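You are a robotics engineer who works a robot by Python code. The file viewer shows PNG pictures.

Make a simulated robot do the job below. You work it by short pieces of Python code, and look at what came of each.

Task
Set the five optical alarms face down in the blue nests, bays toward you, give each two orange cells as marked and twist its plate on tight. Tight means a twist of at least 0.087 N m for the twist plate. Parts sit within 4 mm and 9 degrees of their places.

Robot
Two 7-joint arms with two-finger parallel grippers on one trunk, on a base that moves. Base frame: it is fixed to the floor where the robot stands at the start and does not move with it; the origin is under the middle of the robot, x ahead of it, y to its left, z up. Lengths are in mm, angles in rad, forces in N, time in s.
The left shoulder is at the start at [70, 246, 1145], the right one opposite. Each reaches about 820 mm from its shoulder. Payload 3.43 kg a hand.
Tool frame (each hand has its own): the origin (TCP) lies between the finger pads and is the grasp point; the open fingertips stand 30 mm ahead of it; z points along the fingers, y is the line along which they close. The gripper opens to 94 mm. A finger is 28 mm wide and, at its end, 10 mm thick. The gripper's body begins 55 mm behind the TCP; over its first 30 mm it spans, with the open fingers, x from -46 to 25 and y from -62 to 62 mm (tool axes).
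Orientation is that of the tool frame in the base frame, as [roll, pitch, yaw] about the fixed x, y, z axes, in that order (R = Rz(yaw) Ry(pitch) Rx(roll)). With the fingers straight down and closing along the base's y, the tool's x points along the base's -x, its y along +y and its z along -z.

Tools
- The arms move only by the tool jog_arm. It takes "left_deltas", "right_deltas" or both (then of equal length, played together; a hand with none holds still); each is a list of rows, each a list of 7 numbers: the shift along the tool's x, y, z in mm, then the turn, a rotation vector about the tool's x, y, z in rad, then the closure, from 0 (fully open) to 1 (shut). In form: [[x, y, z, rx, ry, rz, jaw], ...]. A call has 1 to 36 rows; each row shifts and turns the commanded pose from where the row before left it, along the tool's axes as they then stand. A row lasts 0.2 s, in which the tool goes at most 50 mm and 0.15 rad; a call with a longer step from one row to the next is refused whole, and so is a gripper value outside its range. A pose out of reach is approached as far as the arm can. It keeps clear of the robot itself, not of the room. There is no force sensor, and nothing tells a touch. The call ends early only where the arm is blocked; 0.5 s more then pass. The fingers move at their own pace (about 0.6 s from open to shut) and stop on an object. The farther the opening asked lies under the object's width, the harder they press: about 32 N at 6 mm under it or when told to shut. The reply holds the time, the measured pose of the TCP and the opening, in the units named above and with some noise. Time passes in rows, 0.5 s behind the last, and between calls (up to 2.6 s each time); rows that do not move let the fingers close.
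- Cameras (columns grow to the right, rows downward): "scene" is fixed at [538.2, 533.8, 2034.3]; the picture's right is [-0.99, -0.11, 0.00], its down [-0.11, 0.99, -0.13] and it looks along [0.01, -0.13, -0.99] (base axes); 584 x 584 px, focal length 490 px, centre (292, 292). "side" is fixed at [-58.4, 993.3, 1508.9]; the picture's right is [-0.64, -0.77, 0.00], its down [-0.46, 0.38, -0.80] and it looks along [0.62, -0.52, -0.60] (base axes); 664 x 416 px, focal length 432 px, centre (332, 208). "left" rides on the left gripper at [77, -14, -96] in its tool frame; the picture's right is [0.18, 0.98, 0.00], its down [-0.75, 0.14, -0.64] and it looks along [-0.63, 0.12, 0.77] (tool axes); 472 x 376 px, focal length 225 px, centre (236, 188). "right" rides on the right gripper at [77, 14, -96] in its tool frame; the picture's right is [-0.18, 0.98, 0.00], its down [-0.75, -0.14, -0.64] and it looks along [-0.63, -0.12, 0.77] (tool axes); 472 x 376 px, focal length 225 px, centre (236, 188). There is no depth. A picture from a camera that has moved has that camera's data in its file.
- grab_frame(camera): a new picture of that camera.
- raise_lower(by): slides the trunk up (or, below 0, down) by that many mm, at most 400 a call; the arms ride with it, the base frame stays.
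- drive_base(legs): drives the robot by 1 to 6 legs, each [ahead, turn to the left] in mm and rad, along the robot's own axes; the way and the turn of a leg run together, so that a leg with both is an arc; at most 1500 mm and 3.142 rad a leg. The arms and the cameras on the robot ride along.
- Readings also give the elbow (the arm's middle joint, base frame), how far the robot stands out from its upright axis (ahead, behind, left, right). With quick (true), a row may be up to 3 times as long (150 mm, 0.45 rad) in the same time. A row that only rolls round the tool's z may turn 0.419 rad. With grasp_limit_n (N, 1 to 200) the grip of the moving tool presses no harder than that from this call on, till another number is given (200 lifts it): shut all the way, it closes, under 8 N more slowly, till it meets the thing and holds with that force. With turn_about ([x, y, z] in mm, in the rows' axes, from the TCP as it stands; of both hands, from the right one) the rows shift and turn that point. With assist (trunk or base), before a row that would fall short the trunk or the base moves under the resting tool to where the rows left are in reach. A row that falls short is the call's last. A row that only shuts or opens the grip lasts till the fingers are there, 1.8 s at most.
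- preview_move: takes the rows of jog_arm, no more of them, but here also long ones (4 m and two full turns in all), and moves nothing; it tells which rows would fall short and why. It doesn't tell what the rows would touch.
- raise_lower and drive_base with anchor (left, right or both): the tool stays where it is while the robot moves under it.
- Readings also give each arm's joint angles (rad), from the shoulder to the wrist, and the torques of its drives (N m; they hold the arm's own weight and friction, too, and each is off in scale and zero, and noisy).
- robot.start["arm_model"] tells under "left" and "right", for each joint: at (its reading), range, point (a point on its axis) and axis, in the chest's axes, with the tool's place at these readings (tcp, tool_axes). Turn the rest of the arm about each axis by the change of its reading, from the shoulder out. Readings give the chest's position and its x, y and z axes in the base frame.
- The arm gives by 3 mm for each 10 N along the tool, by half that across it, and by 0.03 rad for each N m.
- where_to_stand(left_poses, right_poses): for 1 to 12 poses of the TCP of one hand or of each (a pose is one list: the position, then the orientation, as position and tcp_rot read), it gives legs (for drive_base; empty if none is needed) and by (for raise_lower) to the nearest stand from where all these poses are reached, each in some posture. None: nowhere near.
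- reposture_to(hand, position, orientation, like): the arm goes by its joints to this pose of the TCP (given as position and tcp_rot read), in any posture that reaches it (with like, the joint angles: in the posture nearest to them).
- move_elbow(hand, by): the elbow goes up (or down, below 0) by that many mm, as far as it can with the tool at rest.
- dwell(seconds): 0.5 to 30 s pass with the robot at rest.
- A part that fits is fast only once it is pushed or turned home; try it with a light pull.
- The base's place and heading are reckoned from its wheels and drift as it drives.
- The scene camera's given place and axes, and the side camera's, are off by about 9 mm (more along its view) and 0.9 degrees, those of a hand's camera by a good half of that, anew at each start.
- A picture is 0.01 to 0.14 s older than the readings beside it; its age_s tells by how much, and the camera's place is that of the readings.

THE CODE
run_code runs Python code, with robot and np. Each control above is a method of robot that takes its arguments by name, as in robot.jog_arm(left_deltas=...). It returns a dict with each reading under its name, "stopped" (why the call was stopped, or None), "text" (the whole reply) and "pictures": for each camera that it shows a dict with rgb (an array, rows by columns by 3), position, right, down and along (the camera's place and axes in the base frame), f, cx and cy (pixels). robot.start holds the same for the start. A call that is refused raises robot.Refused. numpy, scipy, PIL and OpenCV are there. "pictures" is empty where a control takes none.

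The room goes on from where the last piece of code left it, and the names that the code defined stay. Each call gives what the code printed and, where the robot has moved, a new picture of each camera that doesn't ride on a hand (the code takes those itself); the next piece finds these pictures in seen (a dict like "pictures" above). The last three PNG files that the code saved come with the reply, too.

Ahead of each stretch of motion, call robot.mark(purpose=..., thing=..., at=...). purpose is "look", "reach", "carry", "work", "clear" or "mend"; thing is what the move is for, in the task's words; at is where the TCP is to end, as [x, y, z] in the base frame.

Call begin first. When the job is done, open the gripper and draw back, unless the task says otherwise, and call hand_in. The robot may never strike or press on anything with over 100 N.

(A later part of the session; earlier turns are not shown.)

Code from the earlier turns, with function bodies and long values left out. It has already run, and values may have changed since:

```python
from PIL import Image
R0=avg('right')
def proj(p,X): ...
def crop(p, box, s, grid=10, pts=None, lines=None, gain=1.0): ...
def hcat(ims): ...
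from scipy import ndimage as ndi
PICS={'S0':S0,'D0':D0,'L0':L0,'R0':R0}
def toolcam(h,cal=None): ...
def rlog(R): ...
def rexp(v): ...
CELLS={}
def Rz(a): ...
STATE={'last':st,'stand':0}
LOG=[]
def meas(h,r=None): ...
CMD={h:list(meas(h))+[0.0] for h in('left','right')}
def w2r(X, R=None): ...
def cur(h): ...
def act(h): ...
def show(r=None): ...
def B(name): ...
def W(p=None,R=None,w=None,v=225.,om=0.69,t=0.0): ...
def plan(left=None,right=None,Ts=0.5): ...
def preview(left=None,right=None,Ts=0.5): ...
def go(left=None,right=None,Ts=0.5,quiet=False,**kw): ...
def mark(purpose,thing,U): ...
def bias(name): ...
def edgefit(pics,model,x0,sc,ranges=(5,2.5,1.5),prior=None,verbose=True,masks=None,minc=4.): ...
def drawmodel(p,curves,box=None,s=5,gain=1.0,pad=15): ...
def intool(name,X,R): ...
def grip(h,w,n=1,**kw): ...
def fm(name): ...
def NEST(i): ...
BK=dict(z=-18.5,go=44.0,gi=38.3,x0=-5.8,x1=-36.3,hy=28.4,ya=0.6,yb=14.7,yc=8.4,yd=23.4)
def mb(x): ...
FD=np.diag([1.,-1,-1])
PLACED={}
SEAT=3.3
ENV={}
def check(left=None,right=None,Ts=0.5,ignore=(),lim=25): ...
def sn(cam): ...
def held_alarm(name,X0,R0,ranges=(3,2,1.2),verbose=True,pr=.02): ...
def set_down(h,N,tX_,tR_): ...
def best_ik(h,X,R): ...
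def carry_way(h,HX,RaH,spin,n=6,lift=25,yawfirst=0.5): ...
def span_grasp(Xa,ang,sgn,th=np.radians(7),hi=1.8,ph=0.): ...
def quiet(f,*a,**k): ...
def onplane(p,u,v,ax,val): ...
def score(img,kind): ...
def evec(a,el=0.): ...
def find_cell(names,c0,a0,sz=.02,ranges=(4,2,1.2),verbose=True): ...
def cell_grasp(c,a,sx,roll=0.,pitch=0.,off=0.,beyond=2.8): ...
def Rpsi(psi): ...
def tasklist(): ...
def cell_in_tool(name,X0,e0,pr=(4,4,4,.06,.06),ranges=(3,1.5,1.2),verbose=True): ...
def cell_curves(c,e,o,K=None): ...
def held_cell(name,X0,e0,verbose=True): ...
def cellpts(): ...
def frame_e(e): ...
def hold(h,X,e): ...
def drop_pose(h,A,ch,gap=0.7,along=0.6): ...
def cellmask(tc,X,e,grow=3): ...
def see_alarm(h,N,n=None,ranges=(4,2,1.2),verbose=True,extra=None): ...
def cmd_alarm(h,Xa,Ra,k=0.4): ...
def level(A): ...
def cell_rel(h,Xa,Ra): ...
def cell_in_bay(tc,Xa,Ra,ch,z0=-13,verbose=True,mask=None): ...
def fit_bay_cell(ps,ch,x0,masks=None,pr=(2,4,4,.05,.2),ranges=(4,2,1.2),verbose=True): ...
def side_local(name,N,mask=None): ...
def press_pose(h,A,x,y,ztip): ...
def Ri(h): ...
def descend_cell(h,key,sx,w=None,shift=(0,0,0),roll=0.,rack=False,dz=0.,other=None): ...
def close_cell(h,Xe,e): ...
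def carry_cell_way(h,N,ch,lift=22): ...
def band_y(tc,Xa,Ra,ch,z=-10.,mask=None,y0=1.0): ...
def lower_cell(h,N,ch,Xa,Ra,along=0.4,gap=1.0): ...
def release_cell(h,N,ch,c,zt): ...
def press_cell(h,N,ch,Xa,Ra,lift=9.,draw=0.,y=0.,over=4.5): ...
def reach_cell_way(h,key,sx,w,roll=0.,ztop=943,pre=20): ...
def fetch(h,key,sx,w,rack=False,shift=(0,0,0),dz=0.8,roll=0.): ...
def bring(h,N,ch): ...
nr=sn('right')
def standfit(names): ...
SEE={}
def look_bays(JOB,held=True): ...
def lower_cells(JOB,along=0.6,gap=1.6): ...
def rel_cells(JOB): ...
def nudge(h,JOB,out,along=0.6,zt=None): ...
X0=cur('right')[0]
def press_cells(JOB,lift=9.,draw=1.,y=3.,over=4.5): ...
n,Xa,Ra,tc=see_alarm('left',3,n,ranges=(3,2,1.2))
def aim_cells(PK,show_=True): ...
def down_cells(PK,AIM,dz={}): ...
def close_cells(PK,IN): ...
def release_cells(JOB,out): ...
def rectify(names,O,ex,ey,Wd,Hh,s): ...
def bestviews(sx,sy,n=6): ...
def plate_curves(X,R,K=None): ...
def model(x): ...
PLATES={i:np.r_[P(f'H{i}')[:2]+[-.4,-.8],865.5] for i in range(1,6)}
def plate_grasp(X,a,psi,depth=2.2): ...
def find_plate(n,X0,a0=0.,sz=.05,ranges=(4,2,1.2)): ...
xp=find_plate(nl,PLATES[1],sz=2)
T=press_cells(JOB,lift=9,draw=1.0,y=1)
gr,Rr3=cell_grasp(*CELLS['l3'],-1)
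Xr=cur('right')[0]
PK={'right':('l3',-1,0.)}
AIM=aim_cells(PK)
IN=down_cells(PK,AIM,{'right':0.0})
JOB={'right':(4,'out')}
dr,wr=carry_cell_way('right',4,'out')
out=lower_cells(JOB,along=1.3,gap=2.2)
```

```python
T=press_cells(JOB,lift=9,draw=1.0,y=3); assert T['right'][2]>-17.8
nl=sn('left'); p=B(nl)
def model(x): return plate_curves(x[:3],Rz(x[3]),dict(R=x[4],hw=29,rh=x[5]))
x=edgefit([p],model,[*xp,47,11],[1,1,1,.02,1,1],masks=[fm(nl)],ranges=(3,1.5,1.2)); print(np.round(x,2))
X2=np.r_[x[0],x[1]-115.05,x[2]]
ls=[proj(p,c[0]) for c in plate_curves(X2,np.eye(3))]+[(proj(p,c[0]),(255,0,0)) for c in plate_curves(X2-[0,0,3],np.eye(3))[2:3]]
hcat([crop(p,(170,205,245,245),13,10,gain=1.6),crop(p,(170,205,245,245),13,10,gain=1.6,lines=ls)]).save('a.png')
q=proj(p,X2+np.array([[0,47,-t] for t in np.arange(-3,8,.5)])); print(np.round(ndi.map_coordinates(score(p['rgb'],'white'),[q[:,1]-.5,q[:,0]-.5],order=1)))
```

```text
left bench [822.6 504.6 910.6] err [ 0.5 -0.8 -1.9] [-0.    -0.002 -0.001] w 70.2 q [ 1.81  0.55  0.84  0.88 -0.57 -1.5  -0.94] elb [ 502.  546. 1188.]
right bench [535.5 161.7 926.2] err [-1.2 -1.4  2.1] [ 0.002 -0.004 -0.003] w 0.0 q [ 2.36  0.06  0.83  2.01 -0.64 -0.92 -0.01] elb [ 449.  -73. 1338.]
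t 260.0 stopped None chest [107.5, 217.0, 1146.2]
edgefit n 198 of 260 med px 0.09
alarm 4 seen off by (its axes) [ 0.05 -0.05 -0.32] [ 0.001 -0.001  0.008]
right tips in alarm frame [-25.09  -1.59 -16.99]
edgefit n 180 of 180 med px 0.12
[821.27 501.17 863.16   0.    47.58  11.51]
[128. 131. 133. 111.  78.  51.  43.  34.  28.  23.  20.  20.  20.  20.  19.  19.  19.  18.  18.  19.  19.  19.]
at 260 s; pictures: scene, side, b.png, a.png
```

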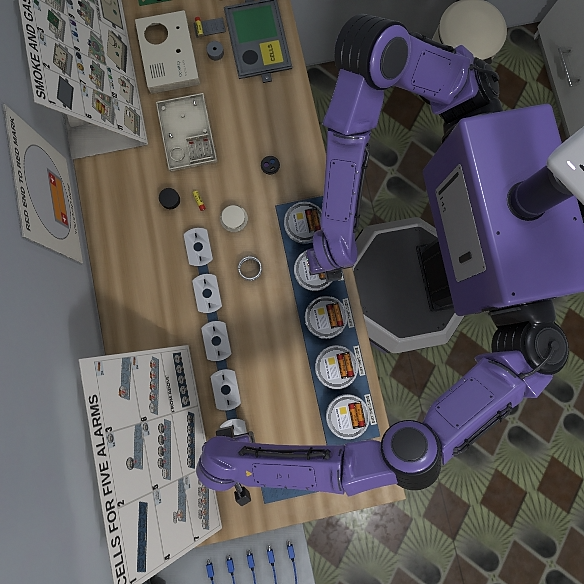

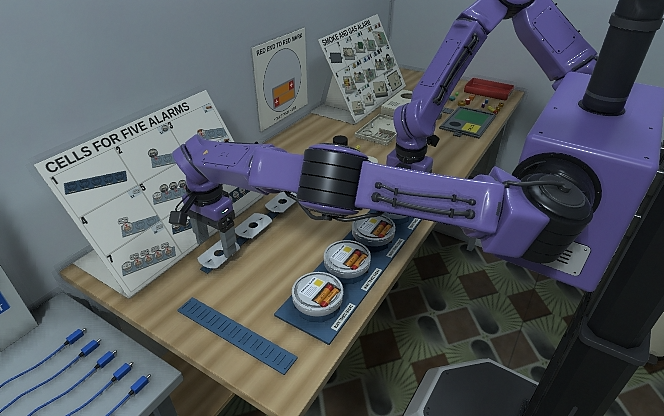

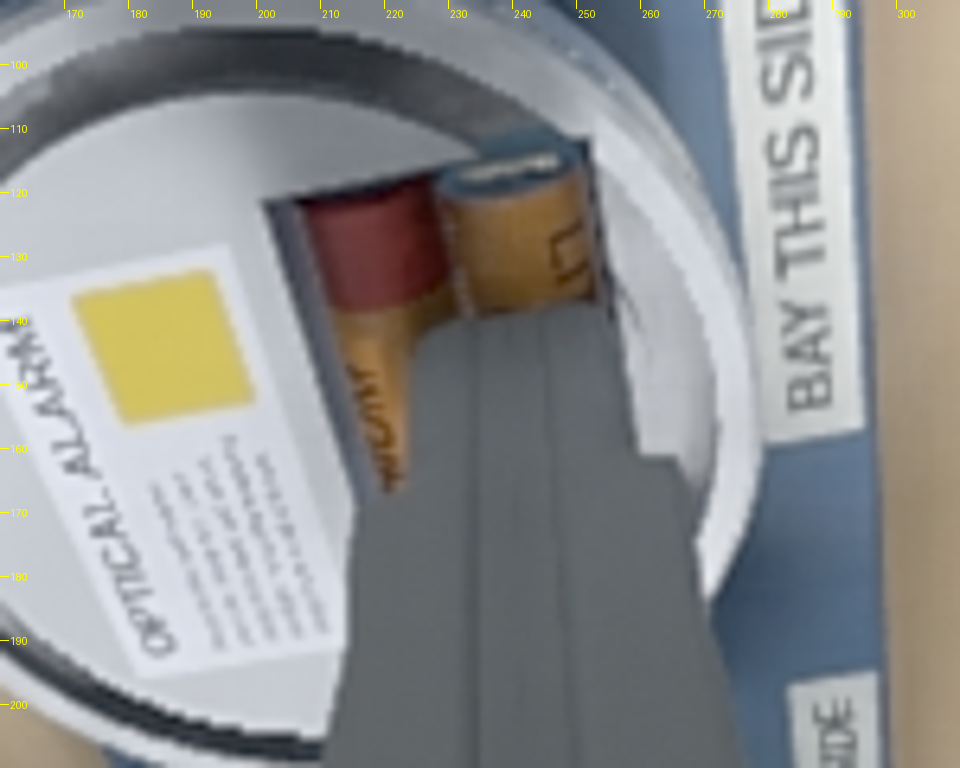

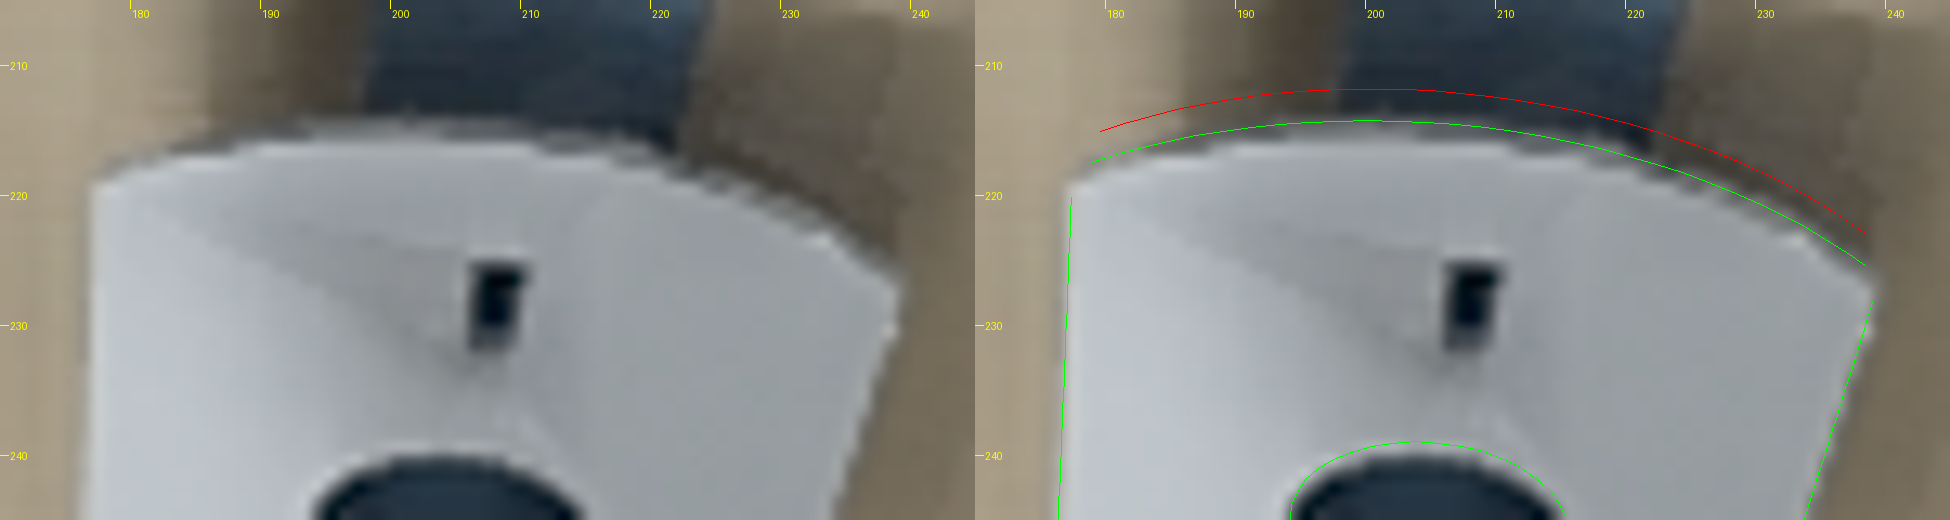

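```python
PK_=dict(R=46.8,hw=28.55,rh=11.3)
xp=find_plate(nl,PLATES[1],sz=.05); print(xp,bias(nl))
g,R=plate_grasp(xp[:3],0,-90,2.8); e=act('left')[0]-cur('left')[0]; gc=g+(0.4*e-bias(nl))*[1,1,0]+[0,0,1.4]
gr,Rr_=plate_grasp(PLATES[4],0,90); Xr=cur('right')[0]
wr=[W(np.r_[Xr[:2],943],v=60),W(np.r_[gr[:2]-[42,0],940],Rr_,70,v=200),W(gr+[0,0,20],v=110)]
wl=[W(t=1.2),W(gc+[0,0,9],R,66,v=45),W(gc,v=25)]
check(wl,wr); preview(wl,wr)
mark('reach','twist plate',gc)
go(wl,wr,Ts=0.35)
def plate_in_tool(n,X0,R0,pr=(4,4,3,.004,.004,.05),ranges=(3,1.5,1.2),verbose=True):
    h=PICS[n]['cam']; tc=dict(toolcam(h)); tc['rgb']=PICS[n]['rgb']
    x=edgefit([tc],lambda x:plate_curves(X0+x[:3],rexp(x[3:])@R0),[0]*6,[1,1,1,.02,.02,.02],masks=[fm(n)],ranges=ranges,prior=np.array(pr),verbose=verbose)
    return X0+x[:3],rexp(x[3:])@R0,tc
nl2=sn('left'); X0,R0=intool(nl2,xp[:3],np.eye(3)); Xp,Rp,tc=plate_in_tool(nl2,X0,R0); print('by pose',np.round(X0,2),'by size',np.round(Xp,2),np.round(rlog(Rp@R0.T),3))
nr=sn('right'); xq=find_plate(nr,PLATES[4],sz=3); print(xq,bias(nr))
hcat([drawmodel(tc,plate_curves(Xp,Rp),(140,70,320,250),5.3,gain=1.1),drawmodel(B(nr),plate_curves(xq[:3],Rz(xq[3])),(150,50,330,230),5.3,gain=1.1)]).save('a.png')
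```

```text
edgefit n 184 of 180 med px 0.12
[821.1768357  502.55874739 865.48126152   0.00312343] [ 1.0867676  -1.93936395 -1.39552727]
rows 13 
  l-plate1: 0:17 1:17 2:17 3:17 4:17 5:17 6:16 7:12 8:6 9:1 10:2 11:1 12:1 
  r-nest4: 0:21 
  r-placed4: 0:1 1:6 2:12 3:15 4:15 5:20 
  l-table: 8:21 9:16 10:13 11:12 12:12 
  r-plate4: 11:19 12:17
13 rows: right hand would fall short: row 12, 13 (row 12: the arm is stretched; short by 9.0 mm and 0.0 rad; no clear posture reaches the last pose from here; it does with the base 100.0 mm ahead and 0.0 to the left; it does with the tool turned by [0.157, -0.506, 0.0] rad about the base axes; with assist the robot looks for a place from which the rows are in reach)
!!! time_s: 263.5
left_position: [636.6, 723.5, 890.8]
left_tcp_rot: [3.14, 0.0, 1.866]
left_grip_width: 66.0
left_joint angles: [1.777, 0.543, 0.831, 0.89, -0.593, -1.445, -0.956]
left_joint torques: [18.4, -1.24, 5.12, -4.26, 0.0, -0.03, 0.0]
left_elbow: [319.7, 669.3, 1182.9]
right_position: [727.4, 389.9, 916.4]
right_tcp_rot: [3.139, -0.001, -1.271]
right_grip_width: 70.0
right_joint angles: [1.566, -0.349, 0.757, 0.154, -0.225, -1.752, -0.602]
right_joint torques: [20.01, 1.12, 0.42, -5.65, -0.05, 0.06, -0.01]
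right_elbow: [466.2, 182.6, 1124.8]
right hand out of reach, approached as far as the arm can: row 11 (row 11: the arm is stretched; short by 5.0 mm and 0.0 rad)
left joints allow a turn about the tool's z of: [2.094, -4.363]
right joints allow a turn about the tool's z of: [3.491, -2.443]
trunk travel left (down, up): [-726.0, 114.0]
robot x, y, heading: [107.1, 215.1, 0.277]
stands out: [705.0, 272.0, 453.0, 316.0]
chest position: [107.5, 216.3, 1148.2]
chest axes: [[0.9628, 0.2701, -0.0002], [-0.2701, 0.9628, -0.0001], [0.0002, 0.0001, 1.0]]
left bench [820.9 504.8 890.8] err [ 0.7  0.6 -2.4] [-0.    -0.002 -0.001] w 66.0 q [ 1.78  0.54  0.83  0.89 -0.59 -1.44 -0.96] elb [ 502.  545. 1183.]
right bench [810.6 159.2 916.4] err [-11.5  -0.7   3.9] [-0.001  0.003  0.004] w 70.0 q [ 1.57 -0.35  0.76  0.15 -0.22 -1.75 -0.6 ] elb [ 500.   37. 1125.]
t 263.5 stopped None chest [107.5, 216.3, 1148.2]
Traceback (most recent call last):
  File "code151", line 9, in <module>
    go(wl,wr,Ts=0.35)
    ~~^^^^^^^^^^^^^^^
  File "code14", line 38, in go
    print('!!!',r['text']); show(); raise RuntimeError('stopped or fell short')
                                    ^^^^^^^^^^^^^^^^^^^^^^^^^^^^^^^^^^^^^^^^^^^
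RuntimeError: stopped or fell short
at 263 s; pictures: scene, side
```

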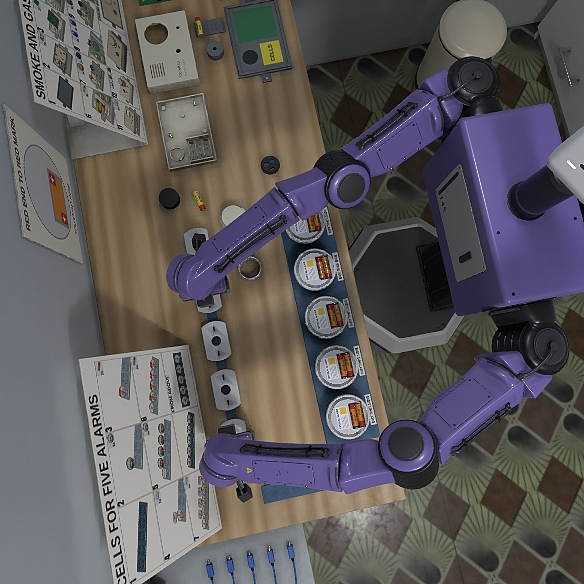

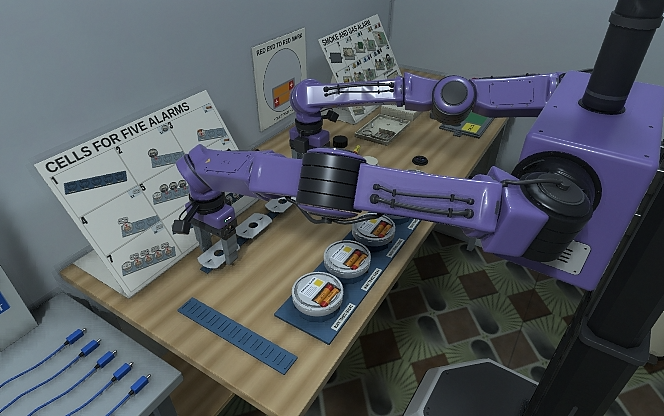

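```python
fin={h:list(CMD[h]) for h in CMD}
prev=LOG[-2][1]
for h in CMD: CMD[h][0],CMD[h][1]=prev[h][0].copy(),prev[h][1].copy()
CMD['left'][2]=1-70/94; CMD['right'][2]=1.0
T_,n_=plan(wl,wr,0.35)
for k in(9,10,11,12): print(k+1,[np.round(T_[h][k][0],1) for h in T_],[round(94*(1-T_[h][k][2]),1) for h in T_])
for h in CMD: CMD[h]=list(w2r(*T_[h][10][:2]))+[T_[h][10][2]]
print(robot.preview_move(right_deltas=[[0,0,0,0,0,0,CMD['right'][2]]])['text'])
show()
def plate_in_tool(n,X0,R0,pr=(4,4,3,.004,.004,.05),ranges=(3,1.5,1.2),verbose=True):
    h=PICS[n]['cam']; tc=dict(toolcam(h)); tc['rgb']=PICS[n]['rgb']
    x=edgefit([tc],lambda x:plate_curves(X0+x[:3],rexp(x[3:])@R0),[0]*6,[1,1,1,.02,.02,.02],masks=[fm(n)],ranges=ranges,prior=np.array(pr),verbose=verbose)
    return X0+x[:3],rexp(x[3:])@R0,tc
nl2=sn('left'); X0,R0=intool(nl2,xp[:3],np.eye(3)); Xp,Rp,tc=plate_in_tool(nl2,X0,R0); print('by pose',np.round(X0,2),'by size',np.round(Xp,2),np.round(rlog(Rp@R0.T),3))
nr=sn('right'); xq=find_plate(nr,PLATES[4],sz=3); print(xq,bias(nr))
hcat([drawmodel(tc,plate_curves(Xp,Rp),(140,70,320,250),5.3,gain=1.1),drawmodel(B(nr),plate_curves(xq[:3],Rz(xq[3])),(130,50,310,230),5.3,gain=1.1)]).save('a.png')
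```

```text
10 [array([820.3, 504.2, 894.7]), array([802. , 160.1, 925.6])] [66.0, 70.0]
11 [array([820.3, 504.2, 893.2]), array([816.8, 160.1, 915.9])] [66.0, 70.0]
12 [array([820.3, 504.2, 893.2]), array([822.1, 160.1, 912.5])] [66.0, 70.0]
Traceback (most recent call last):
  File "code152", line 6, in <module>
    for k in(9,10,11,12): print(k+1,[np.round(T_[h][k][0],1) for h in T_],[round(94*(1-T_[h][k][2]),1) for h in T_])
                                              ~~~~~^^^
IndexError: list index out of range
at 263 s; pictures: none, as the robot has not moved
```

```python
for h in CMD: CMD[h]=list(w2r(*T_[h][10][:2]))+[T_[h][10][2]]
print(robot.preview_move(right_deltas=[[0,0,0,0,0,0,CMD['right'][2]]])['text'])
for dx in(2,4,6,8): print(dx,robot.preview_move(right_deltas=[[0,dx,0,0,0,0,CMD['right'][2]]])['text'][:120])
for dx in(-2,-4): print(dx,robot.preview_move(right_deltas=[[0,dx,0,0,0,0,CMD['right'][2]]])['text'][:120])
show()
def plate_in_tool(n,X0,R0,pr=(4,4,3,.004,.004,.05),ranges=(3,1.5,1.2),verbose=True):
    h=PICS[n]['cam']; tc=dict(toolcam(h)); tc['rgb']=PICS[n]['rgb']
    x=edgefit([tc],lambda x:plate_curves(X0+x[:3],rexp(x[3:])@R0),[0]*6,[1,1,1,.02,.02,.02],masks=[fm(n)],ranges=ranges,prior=np.array(pr),verbose=verbose)
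    return X0+x[:3],rexp(x[3:])@R0,tc
nl2=sn('left'); X0,R0=intool(nl2,xp[:3],np.eye(3)); Xp,Rp,tc=plate_in_tool(nl2,X0,R0); print('by pose',np.round(X0,2),'by size',np.round(Xp,2),np.round(rlog(Rp@R0.T),3))
nr=sn('right'); xq=find_plate(nr,PLATES[4],sz=3); print(xq,bias(nr))
hcat([drawmodel(tc,plate_curves(Xp,Rp),(140,70,320,250),5.3,gain=1.1),drawmodel(B(nr),plate_curves(xq[:3],Rz(xq[3])),(130,50,310,230),5.3,gain=1.1)]).save('a.png')
```

```text
every row is in reach
2 every row is in reach
4 every row is in reach
6 every row is in reach
8 every row is in reach
-2 every row is in reach
-4 right hand would fall short: row 1 (row 1: the arm is stretched; short by 4.0 mm and 0.0 rad; no clear posture reaches t
left bench [820.9 504.8 890.8] err [ 0.7  0.6 -2.4] [-0.    -0.002 -0.001] w 66.0 q [ 1.78  0.54  0.83  0.89 -0.59 -1.44 -0.96] elb [ 502.  545. 1183.]
right bench [810.6 159.2 916.4] err [-6.2 -0.8  0.5] [-0.001  0.003  0.004] w 70.0 q [ 1.57 -0.35  0.76  0.15 -0.22 -1.75 -0.6 ] elb [ 500.   37. 1125.]
t 263.5 stopped None chest [107.5, 216.3, 1148.2]
edgefit n 186 of 180 med px 0.12
by pose [-1.34 -0.44 25.46] by size [-0.14 -0.27 25.23] [-0.003  0.    -0.001]
edgefit n 165 of 180 med px 0.09
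[821.06308907 160.89605373 865.87058828   0.00003012] [-5.93013204  0.28591576  0.54758418]
at 263 s; pictures: scene, side, a.png
```

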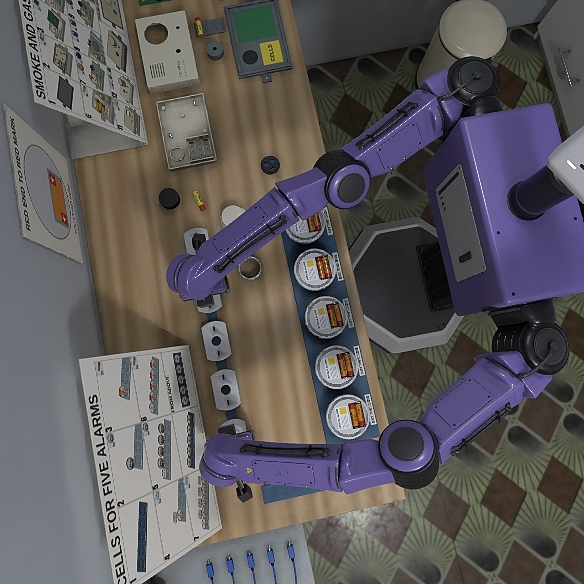

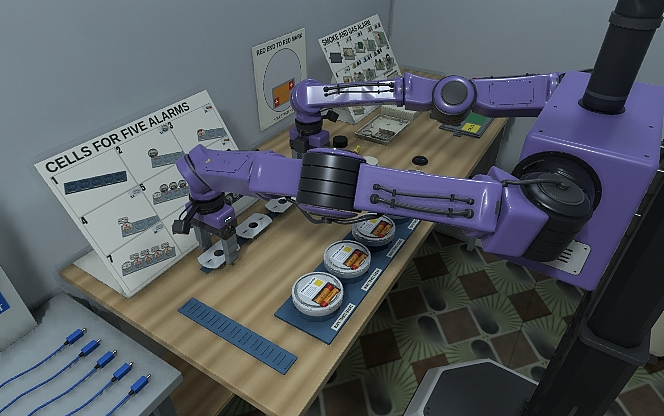

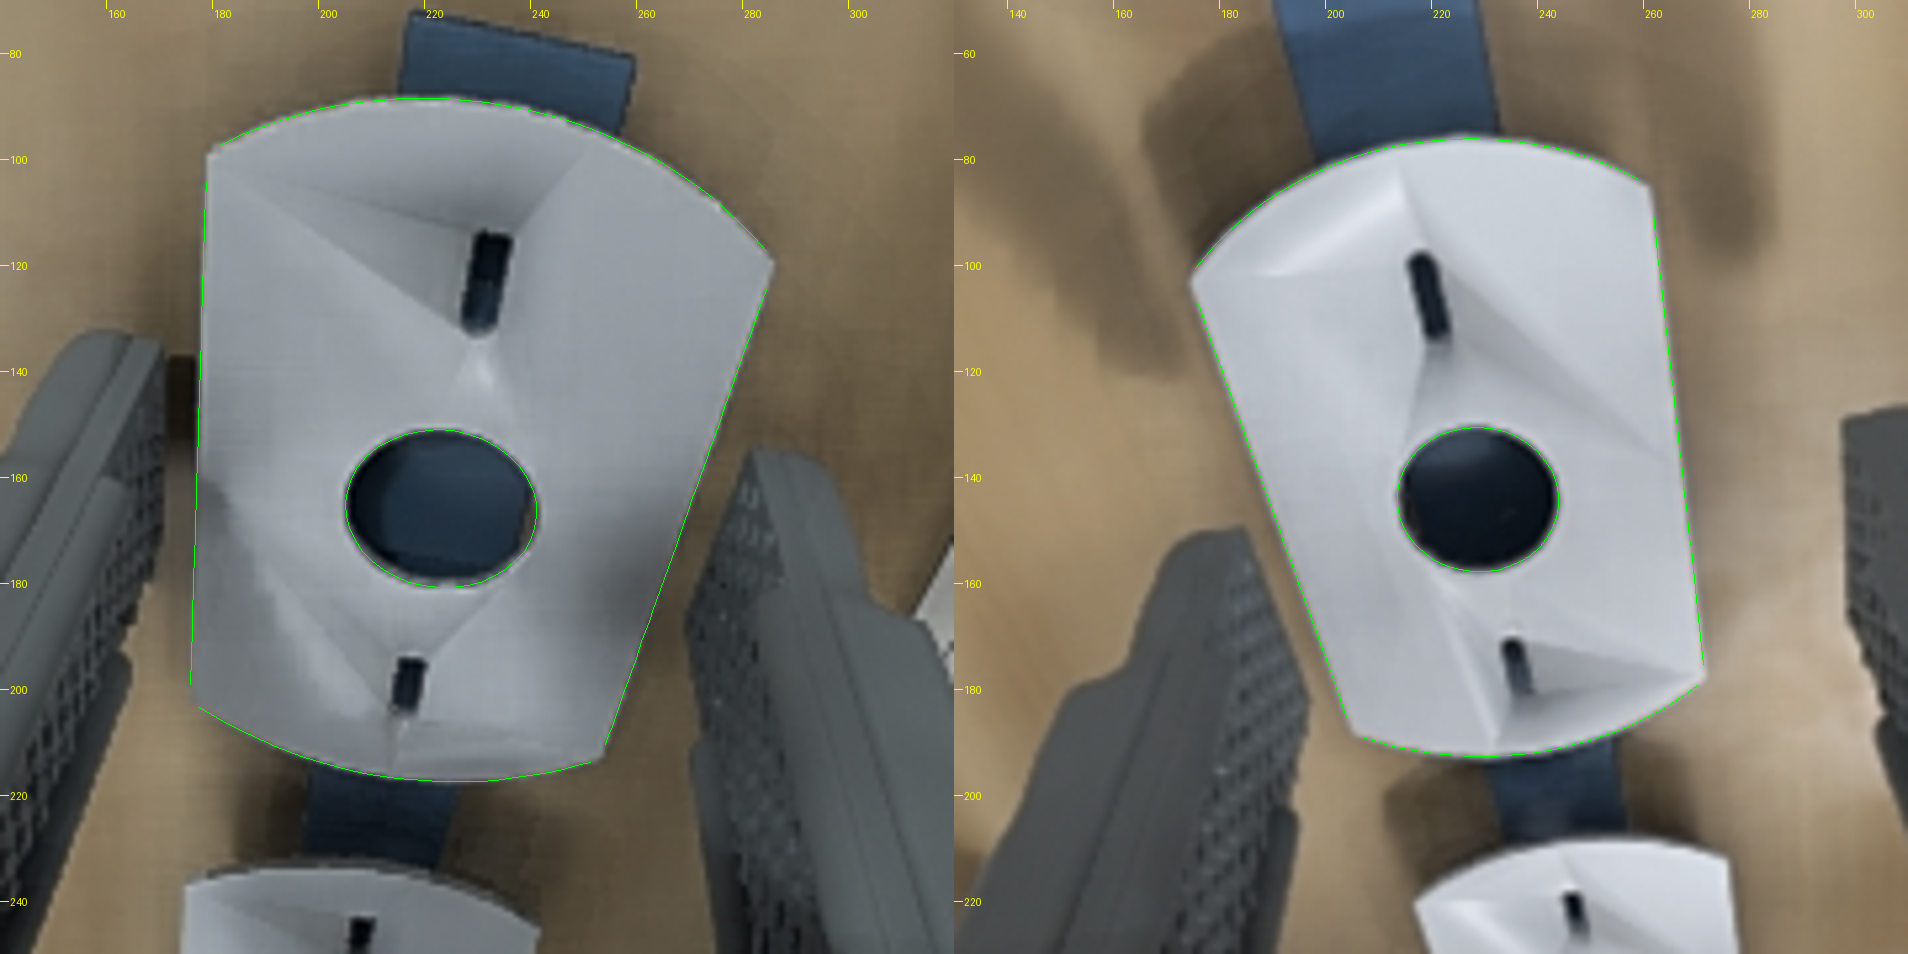

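```python
CMD['right'][0],CMD['right'][1]=meas('right')
go([W(cur('left')[0]+[0,0,1.7],v=10,t=.2)],Ts=0.15)
n=sn('left'); Xp,Rp,tc=plate_in_tool(n,Xp+[0,0,1.3],Rp); print(np.round(Xp,2))
assert 25.8<Xp[2]<27.7
r=grip('left',48)
n=sn('left'); Xp,Rp,tc=plate_in_tool(n,Xp,Rp); print('held',np.round(Xp,2),np.round(Rp,3))
drawmodel(tc,plate_curves(Xp,Rp),(140,70,320,250),6,gain=1.1).save('a.png')
```

```text
left bench [820.9 505.  892.2] err [ 0.6  0.9 -2.7] [-0.    -0.002 -0.001] w 66.0 q [ 1.78  0.54  0.83  0.89 -0.59 -1.45 -0.95] elb [ 501.  545. 1182.]
right bench [810.7 159.3 916.5] err [0.1 0.1 0.1] [0. 0. 0.] w 70.0 q [ 1.57 -0.35  0.76  0.16 -0.23 -1.75 -0.6 ] elb [ 499.   38. 1128.]
t 264.2 stopped None chest [107.5, 216.5, 1148.2]
edgefit n 185 of 180 med px 0.12
[ 0.23 -0.41 26.41]
left bench [821.1 505.2 892.1] err [ 0.9  1.  -2.8] [-0.    -0.002 -0.001] w 56.6 q [ 1.78  0.54  0.83  0.89 -0.59 -1.45 -0.96] elb [ 501.  545. 1182.]
right bench [810.7 159.3 916.6] err [0.1 0.1 0.2] [0. 0. 0.] w 70.0 q [ 1.57 -0.35  0.76  0.16 -0.23 -1.75 -0.6 ] elb [ 501.   37. 1127.]
t 264.7 stopped None chest [107.5, 216.4, 1148.2]
edgefit n 137 of 180 med px 0.13
held [ 0.31  0.24 25.83] [[ 0.     1.     0.   ]
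 [ 1.    -0.    -0.009]
 [-0.009  0.    -1.   ]]
at 265 s; pictures: scene, side, a.png
```

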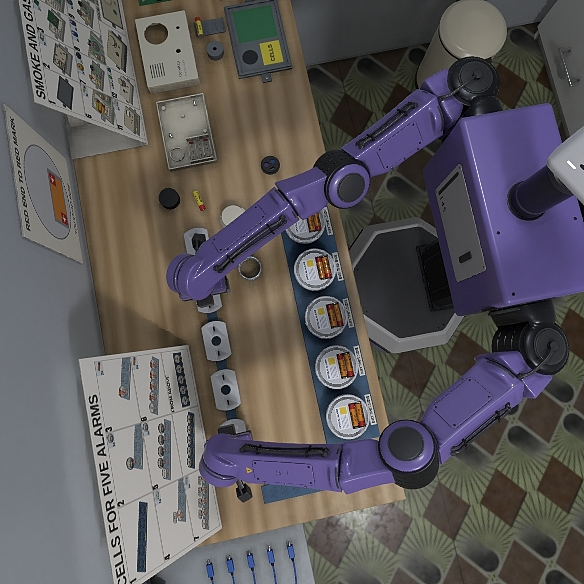

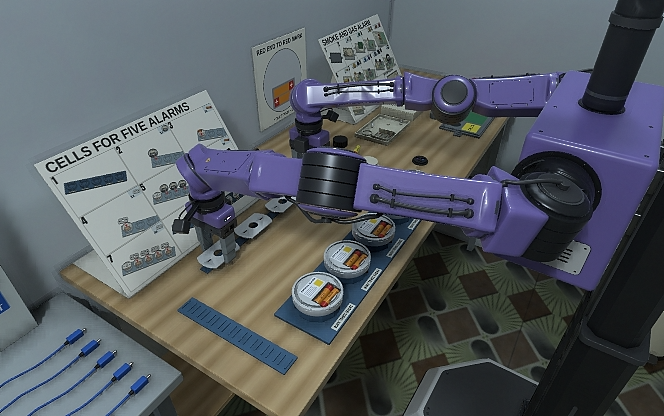

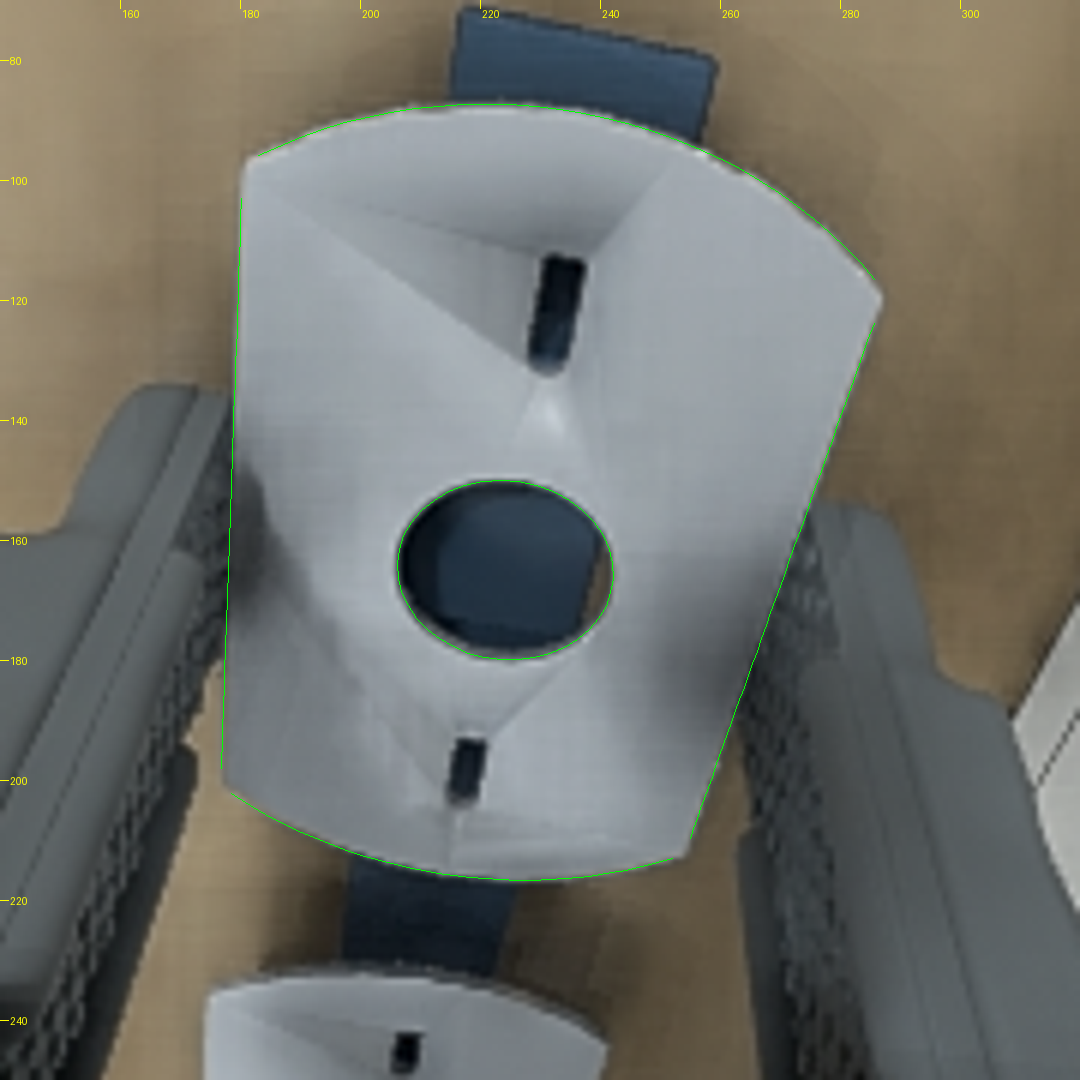

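```python
import inspect
show()
print(STATE['last']['text'])
```

```text
left bench [821.1 505.2 892.1] err [ 0.9  1.  -2.8] [-0.    -0.002 -0.001] w 56.6 q [ 1.78  0.54  0.83  0.89 -0.59 -1.45 -0.96] elb [ 501.  545. 1182.]
right bench [810.7 159.3 916.6] err [0.1 0.1 0.2] [0. 0. 0.] w 70.0 q [ 1.57 -0.35  0.76  0.16 -0.23 -1.75 -0.6 ] elb [ 501.   37. 1127.]
t 264.7 stopped None chest [107.5, 216.4, 1148.2]
time_s: 264.7
left_position: [636.7, 723.9, 892.1]
left_tcp_rot: [3.14, 0.0, 1.866]
left_grip_width: 56.6
left_joint angles: [1.777, 0.541, 0.831, 0.888, -0.59, -1.449, -0.955]
left_joint torques: [18.04, -2.37, 5.22, -4.54, -0.03, -0.07, 0.01]
left_elbow: [319.2, 668.7, 1182.3]
right_position: [727.5, 390.0, 916.6]
right_tcp_rot: [3.139, -0.001, -1.271]
right_grip_width: 70.0
right_joint angles: [1.569, -0.346, 0.756, 0.162, -0.227, -1.749, -0.6]
right_joint torques: [19.89, 1.33, 0.24, -5.79, -0.03, -0.05, 0.01]
right_elbow: [467.0, 183.0, 1127.0]
left joints allow a turn about the tool's z of: [2.094, -4.363]
trunk travel left (down, up): [-726.0, 114.0]
robot x, y, heading: [107.2, 215.1, 0.277]
stands out: [706.0, 272.0, 452.0, 316.0]
chest position: [107.5, 216.4, 1148.2]
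chest axes: [[0.9628, 0.2701, -0.0002], [-0.2701, 0.9628, -0.0002], [0.0002, 0.0002, 1.0]]
at 265 s; pictures: none, as the robot has not moved
```

```python
from PIL import Image
nl=sn('left'); nr=sn('right'); ns=sn('scene'); nd=sn('side')
print(nl,nr,ns,nd)
def up(n,k): 
    a=PICS[n]['rgb']; return np.array(Image.fromarray(a).resize((a.shape[1]*k,a.shape[0]*k),Image.LANCZOS))
Image.fromarray(np.hstack([up(nl,2),up(nr,2)])).save('a.png')
Image.fromarray(up(nd,3)).save('b.png')
Image.fromarray(up(ns,3)).save('c.png')
print(list(ENV.keys())); print(BK,PK_); print({k:(np.round(v[0],1),np.round(np.arctan2(v[1][1,0],v[1][0,0]),3)) for k,v in PLACED.items()})
```

```text
L183 R184 S185 D186
['tray', 'nest1', 'nest2', 'nest3', 'nest4', 'nest5', 'placed4', 'sheet1', 'sheet2', 'wall', 'plate1', 'plate2', 'plate3', 'plate4', 'plate5', 'cap', 'black', 'disc', 'basebox', 'graybox', 'placed3', 'ring', 'placed5', 'placed2', 'base1', 'placed1']
{'z': -18.5, 'go': np.float64(44.155019454876694), 'gi': np.float64(38.44850809715716), 'x0': np.float64(-5.132958992071098), 'x1': -36.3, 'hy': np.float64(28.2533551390024), 'ya': np.float64(1.398248330336823), 'yb': np.float64(15.601206698055979), 'yc': np.float64(8.016365149330573), 'yd': np.float64(22.908189082881357)} {'R': 46.8, 'hw': 28.55, 'rh': 11.3}
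{4: (array([561.3, 160.7, 879.4]), np.float64(0.0)), 3: (array([559.9, 274.2, 879.5]), np.float64(0.007)), 5: (array([560.5,  45.4, 879.7]), np.float64(-0.01)), 2: (array([562.4, 391.7, 878.6]), np.float64(-0.008)), 1: (array([563.4, 505.1, 878.6]), np.float64(-0.012))}
at 265 s; pictures: a.png, b.png, c.png
```

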